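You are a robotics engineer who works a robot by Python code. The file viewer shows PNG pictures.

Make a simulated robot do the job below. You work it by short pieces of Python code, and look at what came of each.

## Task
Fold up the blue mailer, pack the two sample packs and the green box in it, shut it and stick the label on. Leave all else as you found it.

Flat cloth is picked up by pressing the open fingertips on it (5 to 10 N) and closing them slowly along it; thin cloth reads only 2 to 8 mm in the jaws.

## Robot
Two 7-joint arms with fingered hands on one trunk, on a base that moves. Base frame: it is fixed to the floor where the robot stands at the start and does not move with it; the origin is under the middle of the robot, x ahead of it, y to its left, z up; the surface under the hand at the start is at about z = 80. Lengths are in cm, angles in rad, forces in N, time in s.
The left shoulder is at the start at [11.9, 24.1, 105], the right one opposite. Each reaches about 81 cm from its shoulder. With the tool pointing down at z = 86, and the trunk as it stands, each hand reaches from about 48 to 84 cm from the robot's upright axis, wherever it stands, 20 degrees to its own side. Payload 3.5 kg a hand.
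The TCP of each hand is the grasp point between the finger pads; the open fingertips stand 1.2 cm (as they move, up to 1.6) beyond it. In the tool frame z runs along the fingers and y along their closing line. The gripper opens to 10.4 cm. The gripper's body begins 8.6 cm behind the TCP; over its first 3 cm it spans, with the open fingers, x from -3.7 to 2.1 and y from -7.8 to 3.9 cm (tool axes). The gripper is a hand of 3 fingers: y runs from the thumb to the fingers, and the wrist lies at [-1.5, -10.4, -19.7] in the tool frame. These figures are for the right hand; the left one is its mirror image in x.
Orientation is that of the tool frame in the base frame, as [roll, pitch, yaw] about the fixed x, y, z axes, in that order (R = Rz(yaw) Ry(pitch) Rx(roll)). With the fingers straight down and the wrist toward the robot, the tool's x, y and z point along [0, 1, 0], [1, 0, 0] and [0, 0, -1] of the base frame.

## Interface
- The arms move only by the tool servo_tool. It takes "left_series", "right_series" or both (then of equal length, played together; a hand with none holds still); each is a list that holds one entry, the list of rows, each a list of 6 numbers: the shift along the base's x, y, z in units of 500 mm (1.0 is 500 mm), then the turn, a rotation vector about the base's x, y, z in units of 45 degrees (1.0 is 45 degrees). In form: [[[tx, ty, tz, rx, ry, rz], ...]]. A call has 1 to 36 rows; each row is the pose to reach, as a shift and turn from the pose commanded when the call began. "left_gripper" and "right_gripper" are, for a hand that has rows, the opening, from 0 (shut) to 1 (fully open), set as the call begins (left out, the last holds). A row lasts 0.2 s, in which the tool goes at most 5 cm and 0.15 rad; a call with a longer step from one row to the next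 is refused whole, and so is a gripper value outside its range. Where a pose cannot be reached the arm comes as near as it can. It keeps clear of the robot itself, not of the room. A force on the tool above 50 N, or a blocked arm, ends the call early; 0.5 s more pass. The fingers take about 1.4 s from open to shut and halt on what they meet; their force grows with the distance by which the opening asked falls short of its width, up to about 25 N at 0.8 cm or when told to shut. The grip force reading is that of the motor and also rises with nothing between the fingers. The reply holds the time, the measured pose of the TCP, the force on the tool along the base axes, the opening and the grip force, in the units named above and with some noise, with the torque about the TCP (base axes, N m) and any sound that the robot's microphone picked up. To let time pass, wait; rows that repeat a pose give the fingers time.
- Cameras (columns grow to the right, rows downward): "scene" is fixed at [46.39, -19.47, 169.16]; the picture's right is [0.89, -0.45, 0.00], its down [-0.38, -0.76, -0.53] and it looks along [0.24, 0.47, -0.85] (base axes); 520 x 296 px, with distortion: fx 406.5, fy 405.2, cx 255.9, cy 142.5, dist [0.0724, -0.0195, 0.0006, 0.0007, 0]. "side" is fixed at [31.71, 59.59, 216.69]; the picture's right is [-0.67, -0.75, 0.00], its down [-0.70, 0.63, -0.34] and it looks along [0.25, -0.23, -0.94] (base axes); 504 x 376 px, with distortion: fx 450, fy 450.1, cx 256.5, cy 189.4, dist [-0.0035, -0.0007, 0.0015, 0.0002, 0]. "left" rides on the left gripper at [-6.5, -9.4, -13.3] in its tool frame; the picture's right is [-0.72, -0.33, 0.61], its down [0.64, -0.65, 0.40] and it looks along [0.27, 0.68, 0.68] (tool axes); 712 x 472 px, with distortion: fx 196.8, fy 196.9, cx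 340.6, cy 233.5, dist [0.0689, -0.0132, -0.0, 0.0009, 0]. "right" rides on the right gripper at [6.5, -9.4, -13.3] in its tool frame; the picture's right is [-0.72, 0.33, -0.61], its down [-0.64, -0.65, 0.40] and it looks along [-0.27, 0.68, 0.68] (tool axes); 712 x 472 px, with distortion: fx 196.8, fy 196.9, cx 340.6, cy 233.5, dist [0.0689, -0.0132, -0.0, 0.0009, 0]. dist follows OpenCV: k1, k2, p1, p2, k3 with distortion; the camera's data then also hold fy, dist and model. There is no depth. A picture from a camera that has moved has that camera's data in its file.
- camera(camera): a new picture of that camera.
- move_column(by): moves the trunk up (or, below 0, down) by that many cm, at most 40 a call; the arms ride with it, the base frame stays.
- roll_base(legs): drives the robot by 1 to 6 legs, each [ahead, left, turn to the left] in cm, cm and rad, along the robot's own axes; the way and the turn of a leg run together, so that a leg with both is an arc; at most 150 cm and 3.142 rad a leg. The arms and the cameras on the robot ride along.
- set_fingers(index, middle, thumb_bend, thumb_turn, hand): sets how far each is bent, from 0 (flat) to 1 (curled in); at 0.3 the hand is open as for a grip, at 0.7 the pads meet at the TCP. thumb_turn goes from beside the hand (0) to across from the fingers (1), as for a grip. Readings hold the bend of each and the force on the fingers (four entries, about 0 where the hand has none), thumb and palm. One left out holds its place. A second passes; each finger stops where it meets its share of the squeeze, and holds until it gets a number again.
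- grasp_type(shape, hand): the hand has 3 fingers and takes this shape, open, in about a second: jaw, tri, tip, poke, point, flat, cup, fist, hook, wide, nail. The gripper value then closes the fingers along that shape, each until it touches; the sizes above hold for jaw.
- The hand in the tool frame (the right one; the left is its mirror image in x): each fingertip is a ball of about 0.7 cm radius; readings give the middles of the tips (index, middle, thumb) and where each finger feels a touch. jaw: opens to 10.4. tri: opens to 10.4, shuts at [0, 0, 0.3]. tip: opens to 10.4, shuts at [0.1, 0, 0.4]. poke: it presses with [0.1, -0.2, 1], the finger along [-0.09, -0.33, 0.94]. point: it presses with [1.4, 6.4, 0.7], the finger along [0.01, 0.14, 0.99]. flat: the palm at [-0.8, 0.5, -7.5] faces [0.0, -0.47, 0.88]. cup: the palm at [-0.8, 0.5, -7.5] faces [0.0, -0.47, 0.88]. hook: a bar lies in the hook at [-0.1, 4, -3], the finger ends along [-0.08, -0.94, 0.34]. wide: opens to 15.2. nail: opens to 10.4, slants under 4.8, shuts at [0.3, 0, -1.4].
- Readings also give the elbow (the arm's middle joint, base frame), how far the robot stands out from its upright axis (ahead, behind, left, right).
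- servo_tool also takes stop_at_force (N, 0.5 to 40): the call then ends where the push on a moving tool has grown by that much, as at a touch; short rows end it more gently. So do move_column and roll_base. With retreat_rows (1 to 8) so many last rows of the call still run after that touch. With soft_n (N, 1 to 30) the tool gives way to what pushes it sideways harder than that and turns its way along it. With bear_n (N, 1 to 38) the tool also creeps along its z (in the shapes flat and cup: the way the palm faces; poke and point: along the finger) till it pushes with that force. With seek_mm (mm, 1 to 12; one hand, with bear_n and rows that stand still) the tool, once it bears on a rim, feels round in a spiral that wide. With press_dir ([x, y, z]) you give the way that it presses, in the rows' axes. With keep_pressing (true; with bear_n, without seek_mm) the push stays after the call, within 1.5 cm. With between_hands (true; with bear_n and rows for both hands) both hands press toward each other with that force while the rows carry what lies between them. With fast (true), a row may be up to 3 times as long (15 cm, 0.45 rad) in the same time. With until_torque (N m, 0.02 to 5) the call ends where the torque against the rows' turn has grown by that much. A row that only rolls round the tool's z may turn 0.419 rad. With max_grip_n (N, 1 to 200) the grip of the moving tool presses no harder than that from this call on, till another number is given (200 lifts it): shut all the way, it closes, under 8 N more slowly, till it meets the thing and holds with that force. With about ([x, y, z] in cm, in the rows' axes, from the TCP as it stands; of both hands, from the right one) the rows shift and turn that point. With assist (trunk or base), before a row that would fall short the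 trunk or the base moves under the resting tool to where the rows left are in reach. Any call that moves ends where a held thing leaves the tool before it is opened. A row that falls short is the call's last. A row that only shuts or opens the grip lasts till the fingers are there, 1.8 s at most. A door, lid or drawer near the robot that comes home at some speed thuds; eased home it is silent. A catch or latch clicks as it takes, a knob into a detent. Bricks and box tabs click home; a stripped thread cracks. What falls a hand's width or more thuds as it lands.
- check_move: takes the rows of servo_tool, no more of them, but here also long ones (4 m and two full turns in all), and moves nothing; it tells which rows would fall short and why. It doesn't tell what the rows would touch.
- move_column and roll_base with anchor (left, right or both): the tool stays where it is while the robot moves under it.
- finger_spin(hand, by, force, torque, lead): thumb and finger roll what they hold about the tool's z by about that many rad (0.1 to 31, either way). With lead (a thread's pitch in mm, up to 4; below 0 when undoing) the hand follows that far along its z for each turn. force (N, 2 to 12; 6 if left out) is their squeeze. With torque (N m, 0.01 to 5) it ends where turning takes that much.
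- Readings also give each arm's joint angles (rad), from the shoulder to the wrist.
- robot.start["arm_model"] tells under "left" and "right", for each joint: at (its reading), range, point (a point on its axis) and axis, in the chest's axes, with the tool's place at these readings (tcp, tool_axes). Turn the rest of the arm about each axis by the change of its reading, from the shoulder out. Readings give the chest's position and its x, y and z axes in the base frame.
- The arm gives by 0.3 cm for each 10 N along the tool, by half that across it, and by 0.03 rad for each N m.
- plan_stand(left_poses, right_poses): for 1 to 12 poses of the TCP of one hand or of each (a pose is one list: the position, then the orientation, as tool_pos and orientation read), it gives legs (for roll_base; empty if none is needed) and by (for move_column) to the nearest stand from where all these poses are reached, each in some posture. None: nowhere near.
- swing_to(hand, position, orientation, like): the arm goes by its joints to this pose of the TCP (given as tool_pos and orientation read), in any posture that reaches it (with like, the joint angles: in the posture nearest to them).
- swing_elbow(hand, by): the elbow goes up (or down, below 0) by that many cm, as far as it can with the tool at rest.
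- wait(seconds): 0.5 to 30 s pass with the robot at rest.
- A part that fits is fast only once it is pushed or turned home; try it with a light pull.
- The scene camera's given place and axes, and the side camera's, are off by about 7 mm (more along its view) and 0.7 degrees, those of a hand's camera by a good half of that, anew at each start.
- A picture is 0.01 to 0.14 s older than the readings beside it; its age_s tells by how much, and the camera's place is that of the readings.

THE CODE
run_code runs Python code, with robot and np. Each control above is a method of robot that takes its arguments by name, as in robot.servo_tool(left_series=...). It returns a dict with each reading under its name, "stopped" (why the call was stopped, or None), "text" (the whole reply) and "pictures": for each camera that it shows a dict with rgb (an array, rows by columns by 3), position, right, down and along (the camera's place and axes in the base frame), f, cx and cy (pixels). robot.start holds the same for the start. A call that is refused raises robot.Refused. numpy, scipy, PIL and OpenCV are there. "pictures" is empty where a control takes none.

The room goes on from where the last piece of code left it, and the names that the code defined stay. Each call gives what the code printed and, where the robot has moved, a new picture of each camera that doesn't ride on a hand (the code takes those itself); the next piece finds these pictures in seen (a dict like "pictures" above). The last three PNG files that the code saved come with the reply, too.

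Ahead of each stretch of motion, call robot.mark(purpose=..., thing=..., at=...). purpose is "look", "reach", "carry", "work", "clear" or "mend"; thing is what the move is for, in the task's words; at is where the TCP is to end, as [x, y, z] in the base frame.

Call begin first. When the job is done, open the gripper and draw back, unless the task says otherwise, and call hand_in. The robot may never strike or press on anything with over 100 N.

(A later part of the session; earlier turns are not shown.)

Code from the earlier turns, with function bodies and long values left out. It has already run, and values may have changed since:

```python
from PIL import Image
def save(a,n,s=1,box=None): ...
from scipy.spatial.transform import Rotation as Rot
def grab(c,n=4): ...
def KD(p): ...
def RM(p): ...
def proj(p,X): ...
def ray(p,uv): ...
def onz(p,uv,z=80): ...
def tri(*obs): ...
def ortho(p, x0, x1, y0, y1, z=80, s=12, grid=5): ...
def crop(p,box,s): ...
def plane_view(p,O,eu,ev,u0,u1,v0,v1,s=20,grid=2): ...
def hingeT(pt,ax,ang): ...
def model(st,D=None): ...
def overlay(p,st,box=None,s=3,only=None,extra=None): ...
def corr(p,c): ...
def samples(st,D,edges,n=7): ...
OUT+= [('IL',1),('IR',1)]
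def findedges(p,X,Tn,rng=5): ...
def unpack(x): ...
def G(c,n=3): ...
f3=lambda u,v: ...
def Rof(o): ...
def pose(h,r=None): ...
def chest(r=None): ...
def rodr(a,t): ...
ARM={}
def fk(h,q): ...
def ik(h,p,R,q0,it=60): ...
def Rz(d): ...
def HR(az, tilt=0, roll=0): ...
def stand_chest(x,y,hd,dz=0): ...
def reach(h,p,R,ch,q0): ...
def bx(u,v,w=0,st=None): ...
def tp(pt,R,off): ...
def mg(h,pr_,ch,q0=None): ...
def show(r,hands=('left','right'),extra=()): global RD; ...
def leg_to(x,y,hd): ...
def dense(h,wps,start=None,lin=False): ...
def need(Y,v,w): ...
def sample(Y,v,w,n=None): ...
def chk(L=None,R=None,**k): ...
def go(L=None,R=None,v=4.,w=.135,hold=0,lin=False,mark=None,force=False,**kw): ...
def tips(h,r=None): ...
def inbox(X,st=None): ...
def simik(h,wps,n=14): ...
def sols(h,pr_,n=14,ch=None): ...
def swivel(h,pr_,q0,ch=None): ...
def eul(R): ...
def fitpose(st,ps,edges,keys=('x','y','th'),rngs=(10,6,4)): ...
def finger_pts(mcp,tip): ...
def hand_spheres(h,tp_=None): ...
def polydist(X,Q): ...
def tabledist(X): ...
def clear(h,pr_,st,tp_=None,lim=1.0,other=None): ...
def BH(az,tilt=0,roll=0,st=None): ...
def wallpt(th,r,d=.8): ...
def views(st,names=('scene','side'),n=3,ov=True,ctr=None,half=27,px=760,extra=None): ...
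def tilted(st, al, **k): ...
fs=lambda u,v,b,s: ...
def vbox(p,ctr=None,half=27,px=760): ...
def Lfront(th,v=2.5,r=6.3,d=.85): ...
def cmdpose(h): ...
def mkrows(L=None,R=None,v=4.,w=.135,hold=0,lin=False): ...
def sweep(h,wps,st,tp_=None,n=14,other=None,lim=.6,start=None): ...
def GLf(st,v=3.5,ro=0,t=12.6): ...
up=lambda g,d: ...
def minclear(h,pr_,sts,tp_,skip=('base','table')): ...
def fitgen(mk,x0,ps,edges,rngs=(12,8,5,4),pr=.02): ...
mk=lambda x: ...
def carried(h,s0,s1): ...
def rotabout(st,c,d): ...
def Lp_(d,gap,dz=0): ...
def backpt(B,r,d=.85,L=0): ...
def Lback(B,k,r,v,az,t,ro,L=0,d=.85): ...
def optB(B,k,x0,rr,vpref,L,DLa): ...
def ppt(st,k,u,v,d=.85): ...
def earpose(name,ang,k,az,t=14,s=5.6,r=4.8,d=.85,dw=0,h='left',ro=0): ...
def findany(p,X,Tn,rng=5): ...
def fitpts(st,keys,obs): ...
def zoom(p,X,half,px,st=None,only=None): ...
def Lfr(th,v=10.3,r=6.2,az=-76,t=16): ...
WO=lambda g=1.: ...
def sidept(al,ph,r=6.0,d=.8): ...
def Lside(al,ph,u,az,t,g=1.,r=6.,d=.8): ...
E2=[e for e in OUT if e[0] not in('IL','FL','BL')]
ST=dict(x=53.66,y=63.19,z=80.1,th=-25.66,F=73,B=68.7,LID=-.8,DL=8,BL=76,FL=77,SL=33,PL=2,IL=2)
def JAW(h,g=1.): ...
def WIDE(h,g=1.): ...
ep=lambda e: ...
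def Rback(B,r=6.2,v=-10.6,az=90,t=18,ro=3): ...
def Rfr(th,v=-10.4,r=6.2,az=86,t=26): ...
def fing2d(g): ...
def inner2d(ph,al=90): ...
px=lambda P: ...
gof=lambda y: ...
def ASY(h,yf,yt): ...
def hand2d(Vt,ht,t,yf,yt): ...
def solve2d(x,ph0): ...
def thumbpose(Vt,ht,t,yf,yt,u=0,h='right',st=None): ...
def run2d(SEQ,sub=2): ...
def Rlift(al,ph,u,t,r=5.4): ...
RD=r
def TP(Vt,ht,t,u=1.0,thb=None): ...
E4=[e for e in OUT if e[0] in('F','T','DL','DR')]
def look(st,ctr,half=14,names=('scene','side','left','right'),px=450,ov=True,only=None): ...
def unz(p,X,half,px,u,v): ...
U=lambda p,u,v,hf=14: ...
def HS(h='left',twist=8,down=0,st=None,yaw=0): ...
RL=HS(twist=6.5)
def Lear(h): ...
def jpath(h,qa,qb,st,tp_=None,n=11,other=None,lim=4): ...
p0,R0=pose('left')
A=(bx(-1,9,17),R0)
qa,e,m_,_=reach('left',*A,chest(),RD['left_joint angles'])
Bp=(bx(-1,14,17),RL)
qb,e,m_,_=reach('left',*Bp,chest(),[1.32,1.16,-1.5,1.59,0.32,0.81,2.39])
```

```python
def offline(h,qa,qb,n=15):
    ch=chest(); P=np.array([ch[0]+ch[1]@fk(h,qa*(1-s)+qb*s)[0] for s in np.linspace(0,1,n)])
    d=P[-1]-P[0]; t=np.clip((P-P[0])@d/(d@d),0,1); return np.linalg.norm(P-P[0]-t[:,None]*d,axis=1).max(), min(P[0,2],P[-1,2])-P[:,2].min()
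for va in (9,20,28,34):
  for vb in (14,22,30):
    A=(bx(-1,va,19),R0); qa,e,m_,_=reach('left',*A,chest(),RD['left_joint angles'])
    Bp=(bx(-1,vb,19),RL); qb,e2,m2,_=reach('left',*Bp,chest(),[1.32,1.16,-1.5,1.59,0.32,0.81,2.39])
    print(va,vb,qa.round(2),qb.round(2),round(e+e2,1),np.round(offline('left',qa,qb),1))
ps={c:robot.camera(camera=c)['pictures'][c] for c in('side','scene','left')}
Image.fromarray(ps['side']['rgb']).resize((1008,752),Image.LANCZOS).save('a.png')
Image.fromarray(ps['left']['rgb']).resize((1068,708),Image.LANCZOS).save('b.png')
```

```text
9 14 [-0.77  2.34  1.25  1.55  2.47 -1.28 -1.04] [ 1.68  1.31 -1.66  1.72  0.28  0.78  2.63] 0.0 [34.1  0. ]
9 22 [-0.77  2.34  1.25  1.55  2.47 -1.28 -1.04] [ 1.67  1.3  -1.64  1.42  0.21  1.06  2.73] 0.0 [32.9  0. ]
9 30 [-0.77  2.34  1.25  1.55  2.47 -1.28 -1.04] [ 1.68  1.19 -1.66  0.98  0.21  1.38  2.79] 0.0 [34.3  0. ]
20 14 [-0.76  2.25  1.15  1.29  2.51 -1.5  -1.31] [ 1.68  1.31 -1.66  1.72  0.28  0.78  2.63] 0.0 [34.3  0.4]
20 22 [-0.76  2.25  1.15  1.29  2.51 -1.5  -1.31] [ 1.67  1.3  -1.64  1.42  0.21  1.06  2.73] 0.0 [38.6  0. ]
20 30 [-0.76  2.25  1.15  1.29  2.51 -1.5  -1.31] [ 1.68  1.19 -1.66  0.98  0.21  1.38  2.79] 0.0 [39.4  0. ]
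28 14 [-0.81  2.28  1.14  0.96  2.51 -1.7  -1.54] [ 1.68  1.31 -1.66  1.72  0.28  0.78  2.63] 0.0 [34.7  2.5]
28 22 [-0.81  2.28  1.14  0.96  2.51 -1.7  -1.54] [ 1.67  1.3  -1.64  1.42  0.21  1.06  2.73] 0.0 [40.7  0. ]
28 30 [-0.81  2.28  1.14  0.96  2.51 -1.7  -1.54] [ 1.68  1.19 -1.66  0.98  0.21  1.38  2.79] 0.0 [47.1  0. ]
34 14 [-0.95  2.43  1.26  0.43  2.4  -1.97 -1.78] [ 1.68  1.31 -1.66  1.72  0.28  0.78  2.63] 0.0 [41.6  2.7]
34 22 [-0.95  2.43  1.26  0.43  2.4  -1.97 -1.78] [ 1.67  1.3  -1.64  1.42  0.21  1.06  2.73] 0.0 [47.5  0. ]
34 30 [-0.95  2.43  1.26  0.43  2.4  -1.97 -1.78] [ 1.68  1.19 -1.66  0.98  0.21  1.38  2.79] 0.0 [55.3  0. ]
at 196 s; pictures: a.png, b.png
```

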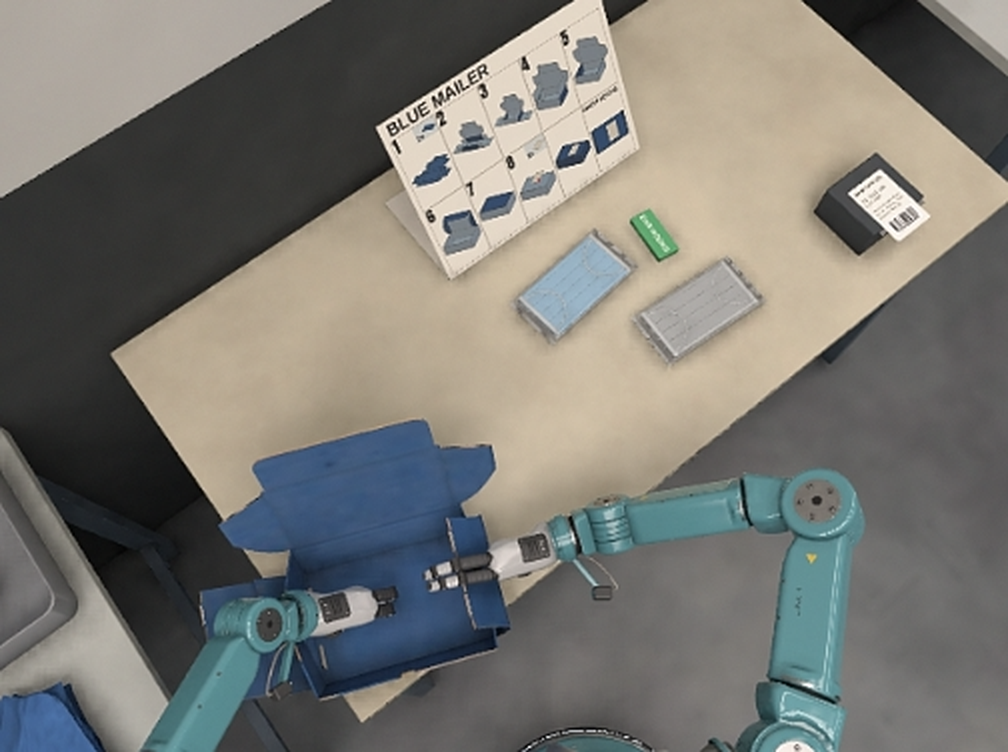

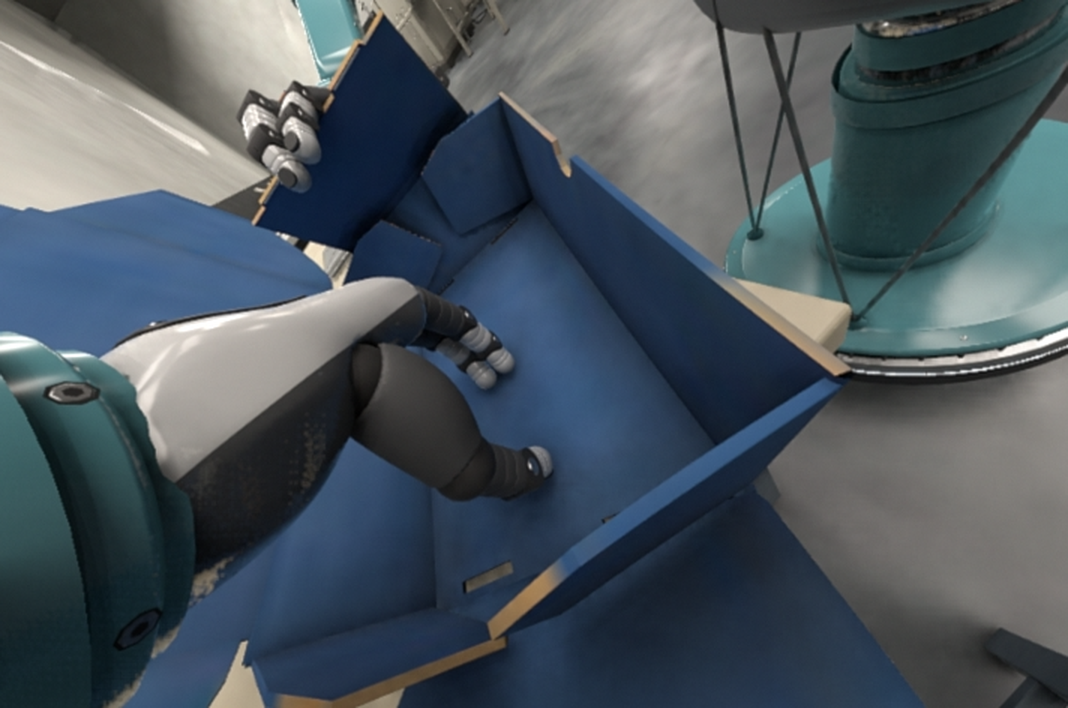

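```python
from scipy.optimize import minimize
ch=chest()
A=(bx(-1,9,15),R0); qa,e,m_,_=reach('left',*A,ch,RD['left_joint angles'])
Bp=(bx(-0.5,14,16),RL); qb,e2,m2,_=reach('left',*Bp,ch,[1.32,1.16,-1.5,1.59,0.32,0.81,2.39])
nm,C_,r_=hand_spheres('left',WIDE('left',.6)); W_,_=model(ST)
def pcost(qm,verbose=False):
    Q=[qa*(1-s)+qm*s for s in np.linspace(0,1,7)]+[qm*(1-s)+qb*s for s in np.linspace(0,1,7)[1:]]
    F=[fk('left',q) for q in Q]; P=np.array([ch[0]+ch[1]@f[0] for f in F]); Rs=[ch[1]@f[1] for f in F]
    L=np.linalg.norm(np.diff(P,axis=0),axis=1).sum(); T=sum(Rot.from_matrix(Rs[i+1]@Rs[i].T).magnitude() for i in range(12))
    X=np.concatenate([P[i]+C_@Rs[i].T for i in range(1,12)]); rr=np.tile(r_,11)
    d=np.min([polydist(X,Q_)-rr for Q_ in W_.values()],axis=0); d=np.minimum(d,X[:,2]-rr-87)
    pen=(np.maximum(0,4-d)**2).sum()+200*(np.maximum(0,.25-np.minimum(qm-ARM['left']['lo'],ARM['left']['hi']-qm))**2).sum()
    if verbose: print('len',L,'turn',T,'min clear',d.min(),'pen',pen)
    return L+20*T+pen+2*np.sum((qm-(qa+qb)/2)**2)
q0=(qa+qb)/2; pcost(q0,1)
res=minimize(pcost,q0,method='Powell',options=dict(maxfev=1200,xtol=.02,ftol=1e-3)); qm=res.x; print(qm); pcost(qm,1)
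jpath('left',qa,qm,ST,WIDE('left',.6),n=6,other=pose('right')); jpath('left',qm,qb,ST,WIDE('left',.6),n=6,other=pose('right'))
```

```text
len 74.25952490095206 turn 4.060210758965434 min clear 2.3792671539498116 pen 5.603365396208979
[ 0.19  1.8   0.04  2.28  1.69 -0.1   0.42]
len 36.86382395495256 turn 3.2800633858229213 min clear 2.874390450599833 pen 2.158957516905343
0.0 tcp [57. 72. 95.] box [-1.  9. 15.] z [ 0. -0. -1.] wrist [ 61.  81. 115.] elb [ 43. 102. 115.] {}
0.2 tcp [59. 76. 95.] box [-0. 14. 14.] z [ 0.1  0.1 -1. ] wrist [ 59.  85. 115.] elb [ 40. 106. 117.] {}
0.4 tcp [61. 79. 95.] box [-0. 17. 14.] z [ 0.1  0.  -1. ] wrist [ 57.  89. 114.] elb [ 37. 109. 117.] {}
0.6 tcp [61. 80. 95.] box [-1. 19. 15.] z [ 0.2 -0.1 -1. ] wrist [ 54.  92. 112.] elb [ 34. 111. 116.] {}
0.8 tcp [60. 79. 96.] box [-1. 17. 16.] z [ 0.2 -0.4 -0.9] wrist [ 50.  94. 110.] elb [ 31. 114. 115.] {}
1.0 tcp [57. 76. 98.] box [-3. 13. 18.] z [ 0.2 -0.6 -0.8] wrist [ 47.  95. 107.] elb [ 29. 115. 112.] {}
max off line 6.863188718751751
0.0 tcp [57. 76. 98.] box [-3. 13. 18.] z [ 0.2 -0.6 -0.8] wrist [ 47.  95. 107.] elb [ 29. 115. 112.] {}
0.2 tcp [ 62.  80. 101.] box [-0. 19. 21.] z [ 0.3 -0.8 -0.5] wrist [ 49.  99. 105.] elb [ 28. 116. 109.] {}
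0.4 tcp [ 64.  82. 102.] box [ 1. 22. 22.] z [ 0.2 -0.9 -0.3] wrist [ 51. 101. 101.] elb [ 28. 116. 105.] {}
0.6 tcp [ 64.  82. 101.] box [ 1. 21. 21.] z [ 0.1 -1.  -0.1] wrist [ 53. 101.  97.] elb [ 30. 115. 103.] {}
0.8 tcp [62. 79. 99.] box [ 1. 18. 19.] z [-0.2 -1.  -0. ] wrist [ 56. 100.  95.] elb [ 33. 114. 102.] {'IL:wrist': 3.8}
1.0 tcp [59. 76. 96.] box [-0. 14. 16.] z [-0.4 -0.9 -0. ] wrist [59. 98. 93.] elb [ 36. 112. 102.] {'IL:wrist': 1.3, 'IL:palm': 3.4}
max off line 9.796774969108965
at 196 s; pictures: none, as the robot has not moved
```

```python
def qpose(h,q):
    ch=chest(); pp,RR,_,_=fk(h,q); return ch[0]+ch[1]@pp, ch[1]@RR
def swing(h,pr_,like):
    return show(robot.swing_to(hand=h,position=[float(x) for x in pr_[0]],orientation=[float(x) for x in eul(pr_[1])],like=[float(x) for x in like]))
A=(bx(-1,8.5,16),R0)
sweep('left',[(bx(-.4,6,8),R0),A],ST,other=pose('right'))
go(L=[(bx(-.4,6,8),R0),A],mark=('reach','blue mailer: left ears, to hold the walls upright',Lear(9.5)[0]))
show(RD)
Pm=qpose('left',qm); Pm=(Pm[0]+[0,0,1.],Pm[1])
swing('left',Pm,qm)
```

```text
sweep left {}
t=197.3 stopped=None
 left p=[56.31, 71.17, 95.96] F=[0.7, 0.2, 0.3] T=[-0.06, -0.02, -0.03] open=5.88 ff=[0.0, 0.1, 0.0, 0.0, 0.1, 0.0] q=[-0.7   2.36  1.07  1.61  2.54 -1.16 -1.11]
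  right_touch: [[0.92, 5.87, -4.91], None, [-0.97, -5.13, 0.3]]
  left joints allow a turn about the tool's z of: [0.698, -2.443]
t=197.3 stopped=None
 left p=[56.31, 71.17, 95.96] F=[0.7, 0.2, 0.3] T=[-0.06, -0.02, -0.03] open=5.88 ff=[0.0, 0.1, 0.0, 0.0, 0.1, 0.0] q=[-0.7   2.36  1.07  1.61  2.54 -1.16 -1.11]
 right p=[48.96, 53.73, 86.73] F=[-0.8, -1.1, 3.8] T=[-0.07, 0.12, 0.01] open=12.73 ff=[3.7, 0.0, 0.1, 0.0, 2.0, 0.0] q=[ 1.86  0.85 -2.04  1.97  0.88  0.41  0.45]
  right_touch: [[0.92, 5.87, -4.91], None, [-0.97, -5.13, 0.3]]
  left joints allow a turn about the tool's z of: [0.698, -2.443]
t=199.5 stopped=None
 left p=[56.93, 76.4, 99.14] F=[-0.4, 0.0, -0.1] T=[0.03, -0.03, 0.01] open=5.88 ff=[0.0, 0.1, 0.1, 0.0, 0.0, 0.1] q=[ 0.2   1.75  0.09  2.27  1.7  -0.18  0.42]
 right p=[49.03, 53.87, 86.73] F=[-0.8, -1.0, 2.9] T=[-0.09, 0.04, -0.01] open=12.70 ff=[2.9, 0.0, 0.0, 0.0, 1.8, 0.0] q=[ 1.85  0.84 -2.04  1.97  0.88  0.42  0.45]
  right_touch: [[0.92, 5.94, -4.77], None, [-0.99, -5.14, 0.36]]
at 200 s; pictures: scene, side
```

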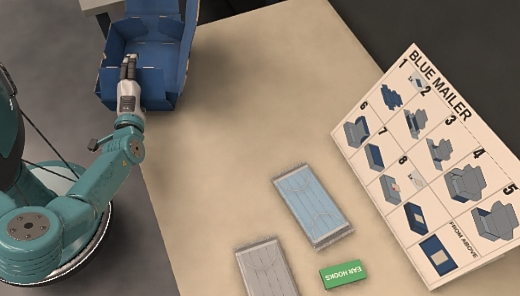

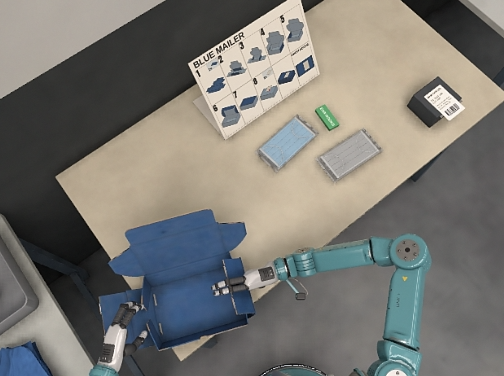

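```python
look(ST,bx(0,6,5),half=22)
print(OUT,E2,E4)
```

```text
[('F', 2), ('FL', 1), ('FL', 2), ('FL', 3), ('FR', 1), ('FR', 2), ('FR', 3), ('BL', 1), ('BL', 2), ('BL', 3), ('BR', 1), ('BR', 2), ('BR', 3), ('IL', 0), ('IL', 2), ('IR', 0), ('IR', 2), ('T', 1), ('T', 4), ('T', 7), ('DL', 3), ('DL', 4), ('DR', 3), ('DR', 4), ('IL', 1), ('IR', 1)] [('F', 2), ('FR', 1), ('FR', 2), ('FR', 3), ('BR', 1), ('BR', 2), ('BR', 3), ('IR', 0), ('IR', 2), ('T', 1), ('T', 4), ('T', 7), ('DL', 3), ('DL', 4), ('DR', 3), ('DR', 4), ('IR', 1)] [('F', 2), ('T', 1), ('T', 4), ('T', 7), ('DL', 3), ('DL', 4), ('DR', 3), ('DR', 4)]
at 200 s; pictures: a.png
```

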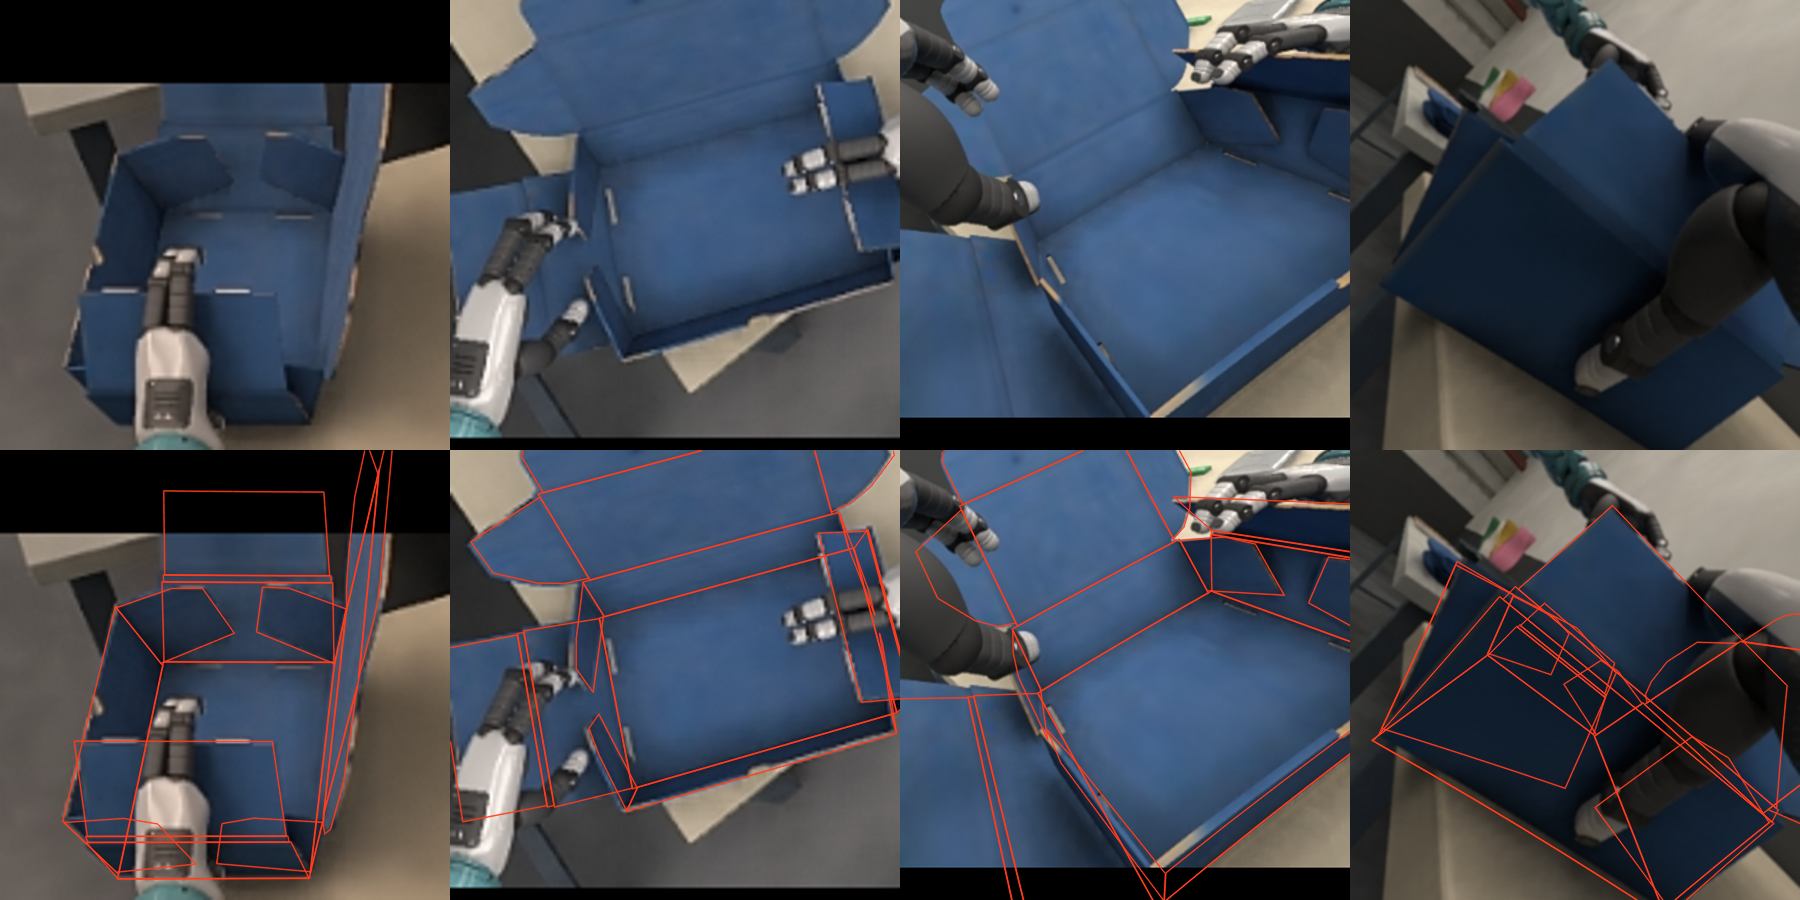

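```python
ps=[G(c) for c in('scene','side','left','right')]
E5=[('F',2),('FL',1),('FL',2),('FL',3),('BL',1),('BL',2),('BL',3),('IR',0),('IR',2),('IR',1),('T',1),('T',4),('T',7),('DL',3),('DL',4),('DR',3),('DR',4),('SL',0),('SL',2),('IL',0),('IL',2)]
st=fitpose(ST,ps[:2],E5,keys=('x','y','th','F','B','FL','BL'),rngs=(5,4,3))
st3=fitpose(st,ps[:3],E5,keys=('x','y','th','F','B','FL','BL','SL'),rngs=(8,5,3))
ST=st3; look(ST,bx(0,6,5),half=20)
RL=HS(twist=6.5)
for h_ in (10,9.5,9): print(h_,clear('left',Lear(h_),ST,WIDE('left',.6),lim=.5))
s9=dict(ST,F=90,B=90,FL=88,BL=88,SL=10)
for h_ in (8.7,8.5): print(h_,clear('left',up(Lear(h_),0),s9,WIDE('left',.36),lim=1.5))
```

```text
n [25, 56] med 0.21 {'x': 53.8, 'y': 63.4, 'z': 80.1, 'th': -25.61, 'F': 73.59, 'B': 72.27, 'LID': -0.8, 'DL': 8, 'BL': 70.36, 'FL': 78.89, 'SL': 33, 'PL': 2, 'IL': 2, 'BR': 84, 'FR': 84, 'SR': 77, 'PR': 23, 'IR': 24}
n [28, 51, 23] med 0.35 {'x': 53.68, 'y': 63.44, 'z': 80.1, 'th': -25.68, 'F': 74.7, 'B': 72.1, 'LID': -0.8, 'DL': 8, 'BL': 74.33, 'FL': 77.58, 'SL': 191.67, 'PL': 2, 'IL': 2, 'BR': 84, 'FR': 84, 'SR': 77, 'PR': 23, 'IR': 24}
10 {'BL:middle': 0.4}
9.5 {'FL:thumb': 0.1, 'BL:middle': -0.1}
9 {'FL:thumb': -0.3, 'BL:middle': -0.5}
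8.7 {'FL:thumb': 0.3, 'BL:middle': 0.0, 'IL:wrist': -1.4}
8.5 {'FL:thumb': 0.1, 'BL:middle': -0.2, 'IL:wrist': -1.6, 'table:wrist': 1.4}
at 200 s; pictures: a.png
```

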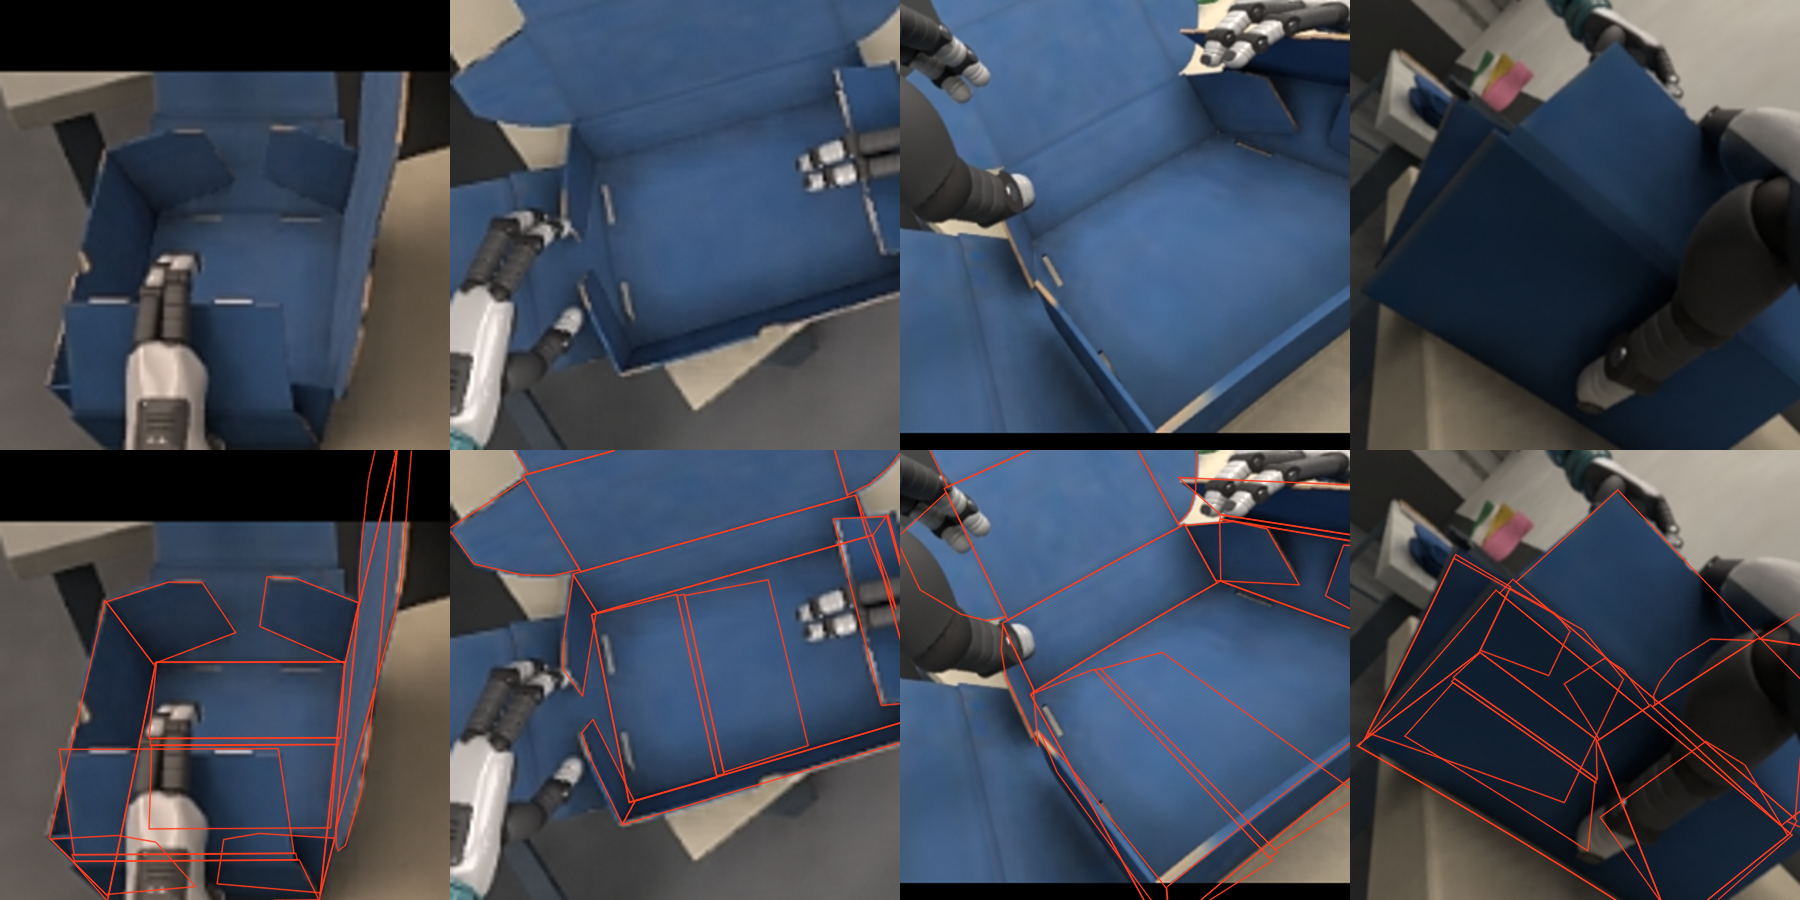

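```python
ST=dict(st3,SL=33,x=53.75,y=63.42,th=-25.65,F=74,BL=73,FL=78)
RL=HS(twist=6.5,down=4)
for h_ in (10,9.5,9): print(h_,clear('left',Lear(h_),ST,WIDE('left',.6),lim=.5))
s9=dict(ST,F=90,B=90,FL=88,BL=88,SL=10)
for h_ in (8.5,8.3): print(h_,clear('left',Lear(h_),s9,WIDE('left',.36),lim=1.5))
Bp=(bx(-0.3,13,16.5),RL); qb,e2,m2,_=reach('left',*Bp,chest(),[1.61,1.3,-1.63,1.7,.29,.8,2.57]); print(qb,e2)
jpath('left',np.array(RD['left_joint angles']),qb,ST,WIDE('left',.4),n=6,other=pose('right'))
swing('left',Bp,qb)
go(L=[Lear(10.8)],v=2.5,left_gripper=.6,hold=1)
look(ST,bx(0,12,8),half=14)
```

```text
10 {'IL:palm': -0.5, 'IL:wrist': -3.1}
9.5 {'FL:thumb': 0.2, 'BL:middle': 0.1, 'IL:palm': -0.9, 'IL:wrist': -2.9}
9 {'FL:thumb': -0.2, 'BL:middle': -0.4, 'IL:palm': -1.3, 'IL:wrist': -2.6}
8.5 {'FL:thumb': 0.2, 'BL:middle': -0.1, 'IL:wrist': -0.5}
8.3 {'FL:thumb': -0.0, 'BL:index': 1.4, 'BL:middle': -0.3, 'IL:wrist': -0.7}
[ 1.67  1.3  -1.68  1.73  0.24  0.72  2.59] 3.400444771142643e-05
0.0 tcp [57. 76. 99.] box [-3. 13. 19.] z [ 0.2 -0.6 -0.8] wrist [ 47.  95. 108.] elb [ 29. 116. 111.] {}
0.2 tcp [ 62.  80. 102.] box [ 0. 18. 21.] z [ 0.3 -0.8 -0.5] wrist [ 49.  98. 105.] elb [ 28. 116. 108.] {}
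0.4 tcp [ 64.  81. 103.] box [ 1. 21. 22.] z [ 0.2 -0.9 -0.3] wrist [ 51. 100. 102.] elb [ 29. 116. 105.] {}
0.6 tcp [ 64.  80. 102.] box [ 2. 20. 22.] z [ 0.1 -1.  -0.1] wrist [ 54. 100.  99.] elb [ 31. 115. 103.] {}
0.8 tcp [ 62.  78. 100.] box [ 1. 16. 20.] z [-0.2 -1.  -0.1] wrist [56. 99. 96.] elb [ 33. 114. 102.] {}
1.0 tcp [59. 75. 97.] box [-0. 13. 17.] z [-0.4 -0.9 -0.1] wrist [58. 98. 95.] elb [ 36. 113. 103.] {'IL:wrist': 2.1}
max off line 9.229191181560072
t=202.6 stopped=None
 left p=[59.28, 75.22, 96.4] F=[-0.1, -0.3, 0.7] T=[-0.01, 0.02, -0.03] open=5.88 ff=[0.1, 0.1, 0.1, 0.0, 0.0, 0.0] q=[ 1.58  1.3  -1.57  1.73  0.2   0.72  2.62]
 right p=[49.04, 53.92, 86.61] F=[-0.3, -2.0, 2.5] T=[-0.01, 0.03, -0.01] open=12.57 ff=[2.8, 0.0, 0.0, 0.0, 1.3, 0.0] q=[ 1.85  0.84 -2.05  1.96  0.9   0.42  0.44]
  right_touch: [[0.94, 5.86, -4.81], None, [-1.03, -5.02, 0.35]]
t=204.0 stopped=None
 left p=[58.73, 74.08, 90.82] F=[-0.1, -0.9, -0.2] T=[0.0, -0.03, 0.04] open=8.98 ff=[0.1, 0.0, 0.1, 0.0, 0.0, 0.0] q=[ 1.48  1.23 -1.61  1.68  0.3   0.74  2.41]
  right_touch: [[0.87, 5.91, -4.77], None, [-0.94, -5.0, 0.3]]
  left joints allow a turn about the tool's z of: [1.571, -0.349]
at 204 s; pictures: scene, side, a.png
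```

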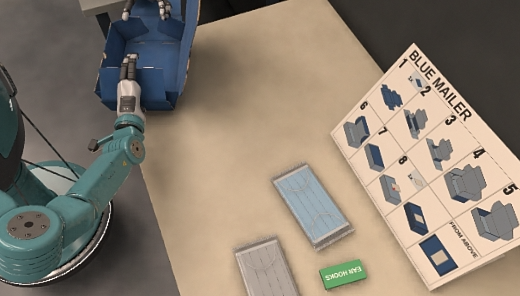

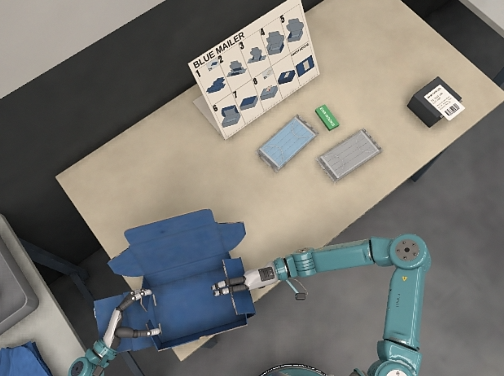

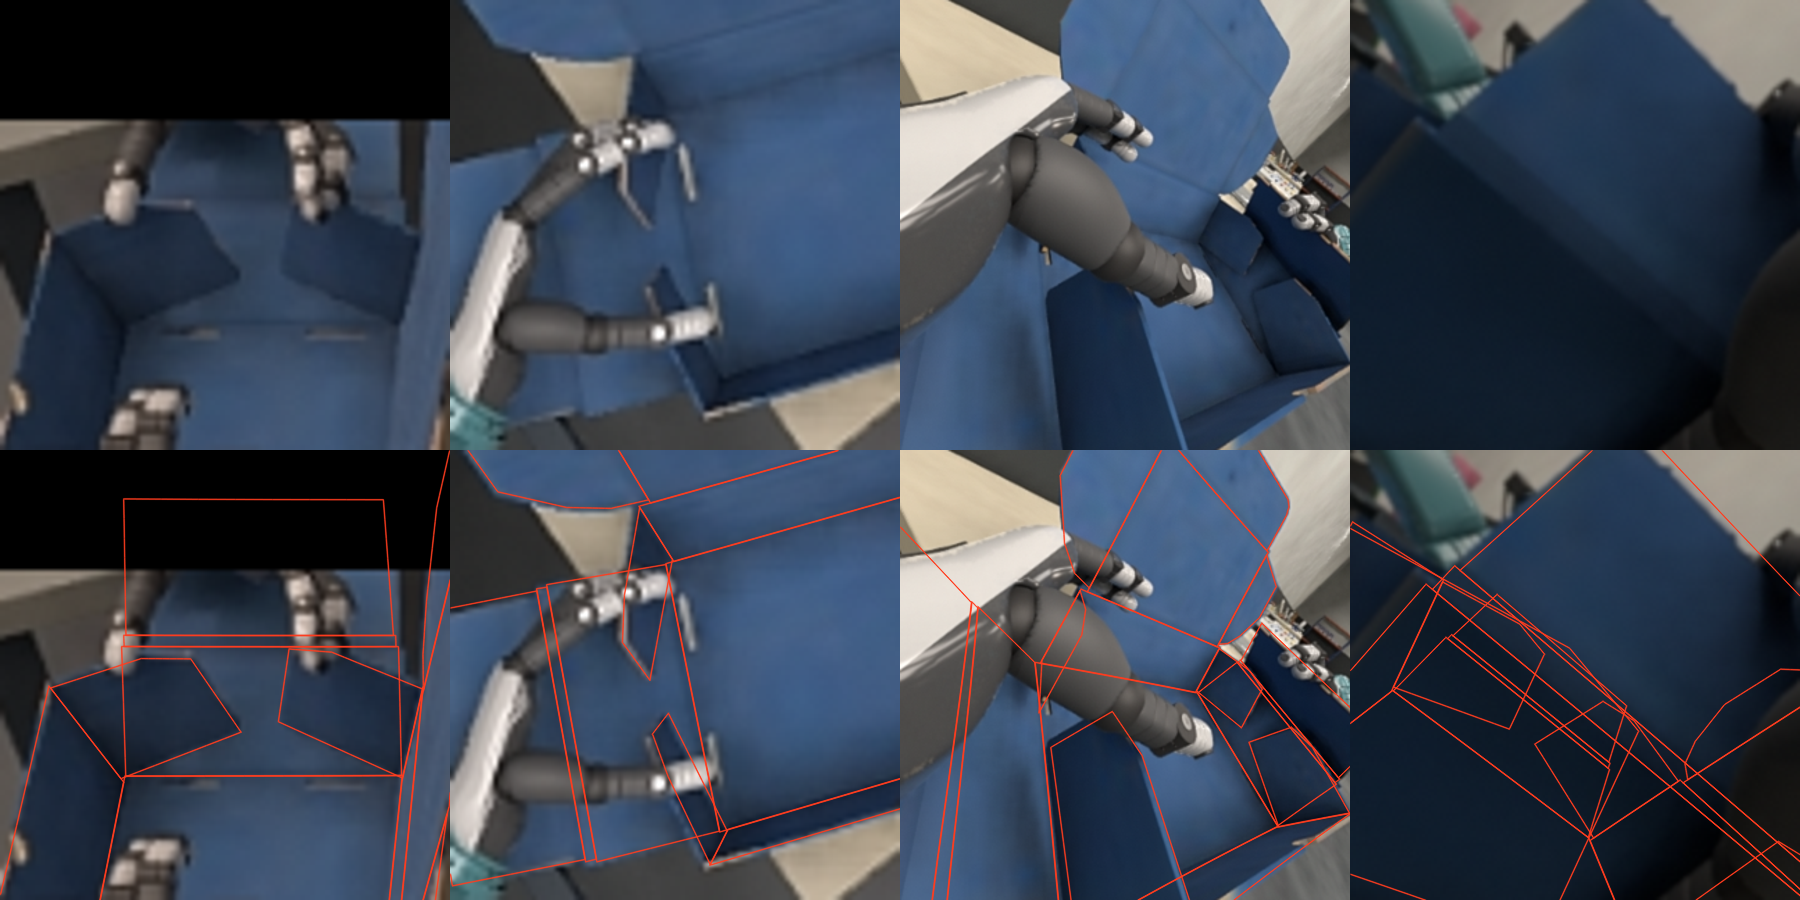

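```python
go(L=[Lear(9.6)],v=.6,hold=7,bear_n=9,press_dir=[0,0,-1],keep_pressing=True,mark=('work','blue mailer: press the left ears down, walls upright',Lear(8.6)[0]))
print(inbox(pose('left')[0],ST))
ps=[G(c) for c in('scene','side')]
st=fitpose(ST,ps,[e for e in E5 if e[0] not in('SL','IL')],keys=('x','y','th','F','B','FL','BL'),rngs=(10,6,4,3))
look(st,bx(0,4,8),half=22)
```

```text
t=206.2 stopped=None
 left p=[58.79, 73.99, 89.22] F=[-0.2, 1.3, 9.8] T=[0.18, -0.12, 0.0] open=9.07 ff=[0.1, 4.5, 0.0, 0.0, 4.8, 0.0] q=[ 1.44  1.2  -1.61  1.64  0.31  0.75  2.37]
  left_mean force: [0.97, 0.71, 9.88]
  left_still pressing with: 9
  left_touch: [None, [1.75, 6.01, -2.21], [0.73, -5.1, -2.19]]
  right_mean force: [0.16, -1.21, 2.06]
  right_touch: [[0.82, 5.8, -4.84], None, [-0.99, -4.92, 0.33]]
  left joints allow a turn about the tool's z of: [1.571, -0.349]
[-0.03 11.71  9.12]
n [26, 52] med 0.19 {'x': 53.79, 'y': 63.53, 'z': 80.1, 'th': -25.39, 'F': 78.97, 'B': 73.21, 'LID': -0.8, 'DL': 8, 'BL': 59.64, 'FL': 72.14, 'SL': 33, 'PL': 2, 'IL': 2, 'BR': 84, 'FR': 84, 'SR': 77, 'PR': 23, 'IR': 24}
at 206 s; pictures: scene, side, a.png
```

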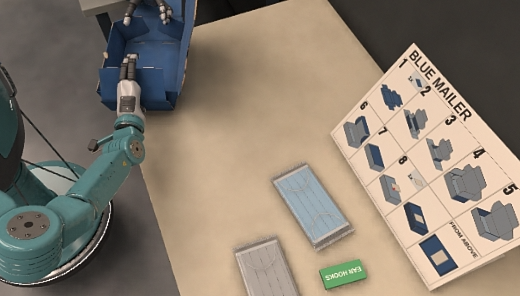

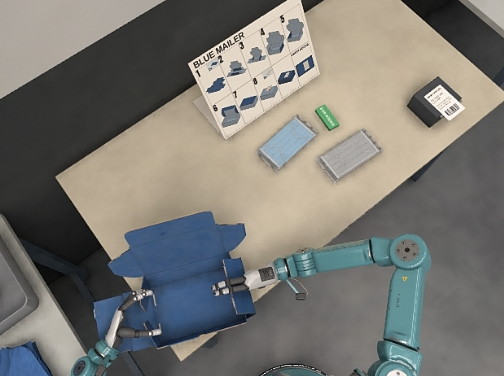

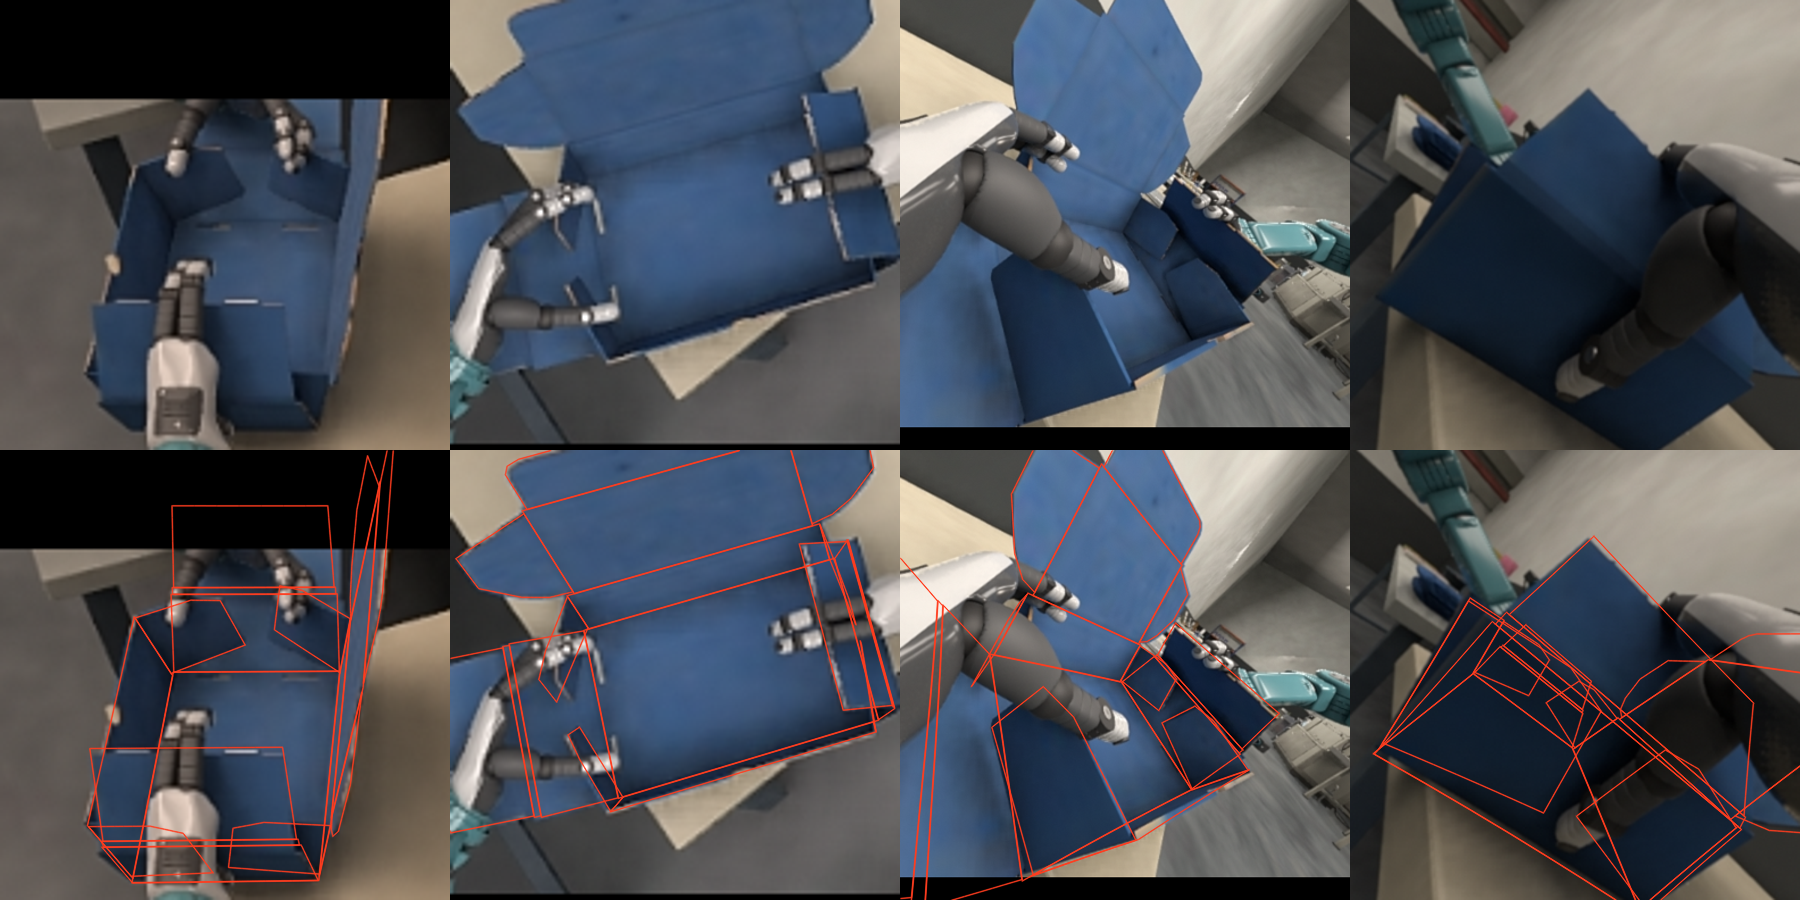

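```python
ST=dict(st,BL=73,FL=74,SL=15)
p,R=cmdpose('left'); d=bx(-.2,-.9,-.5)-bx(0,0,0)
go(L=[(p+d,R)],v=.35,hold=8,left_gripper=.33,bear_n=13,press_dir=[0,0,-1],keep_pressing=True)
print(inbox(pose('left')[0],ST))
ps=[G(c) for c in('scene','side')]
st=fitpose(dict(ST,F=87,B=85),ps,[('F',2),('T',1),('T',4),('T',7),('DL',3),('DL',4),('DR',3),('DR',4),('F',1),('F',3)],keys=('x','y','th','F','B'),rngs=(12,6,4,3))
look(st,bx(0,2,8),half=24)
```

```text
t=209.2 stopped=None
 left p=[58.32, 73.17, 88.83] F=[3.6, -1.5, 12.5] T=[0.4, 0.07, -0.16] open=4.35 ff=[0.1, 3.1, 0.0, 0.0, 11.2, 0.0] q=[ 1.42  1.19 -1.6   1.66  0.32  0.73  2.35]
  left_mean force: [3.19, -0.52, 13.88]
  left_still pressing with: 13
  left_touch: [None, [1.67, 4.7, -1.78], [0.39, -3.91, -2.41]]
  right_mean force: [0.3, -0.96, 1.86]
  right_touch: [[0.8, 5.89, -4.72], None, [-0.95, -4.99, 0.37]]
  left joints allow a turn about the tool's z of: [1.571, -0.524]
[-0.04 10.65  8.73]
n [8, 41] med 0.25 {'x': 53.74, 'y': 63.63, 'z': 80.1, 'th': -25.54, 'F': 80.31, 'B': 85.44, 'LID': -0.8, 'DL': 8, 'BL': 73, 'FL': 74, 'SL': 15, 'PL': 2, 'IL': 2, 'BR': 84, 'FR': 84, 'SR': 77, 'PR': 23, 'IR': 24}
at 209 s; pictures: scene, side, a.png
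```

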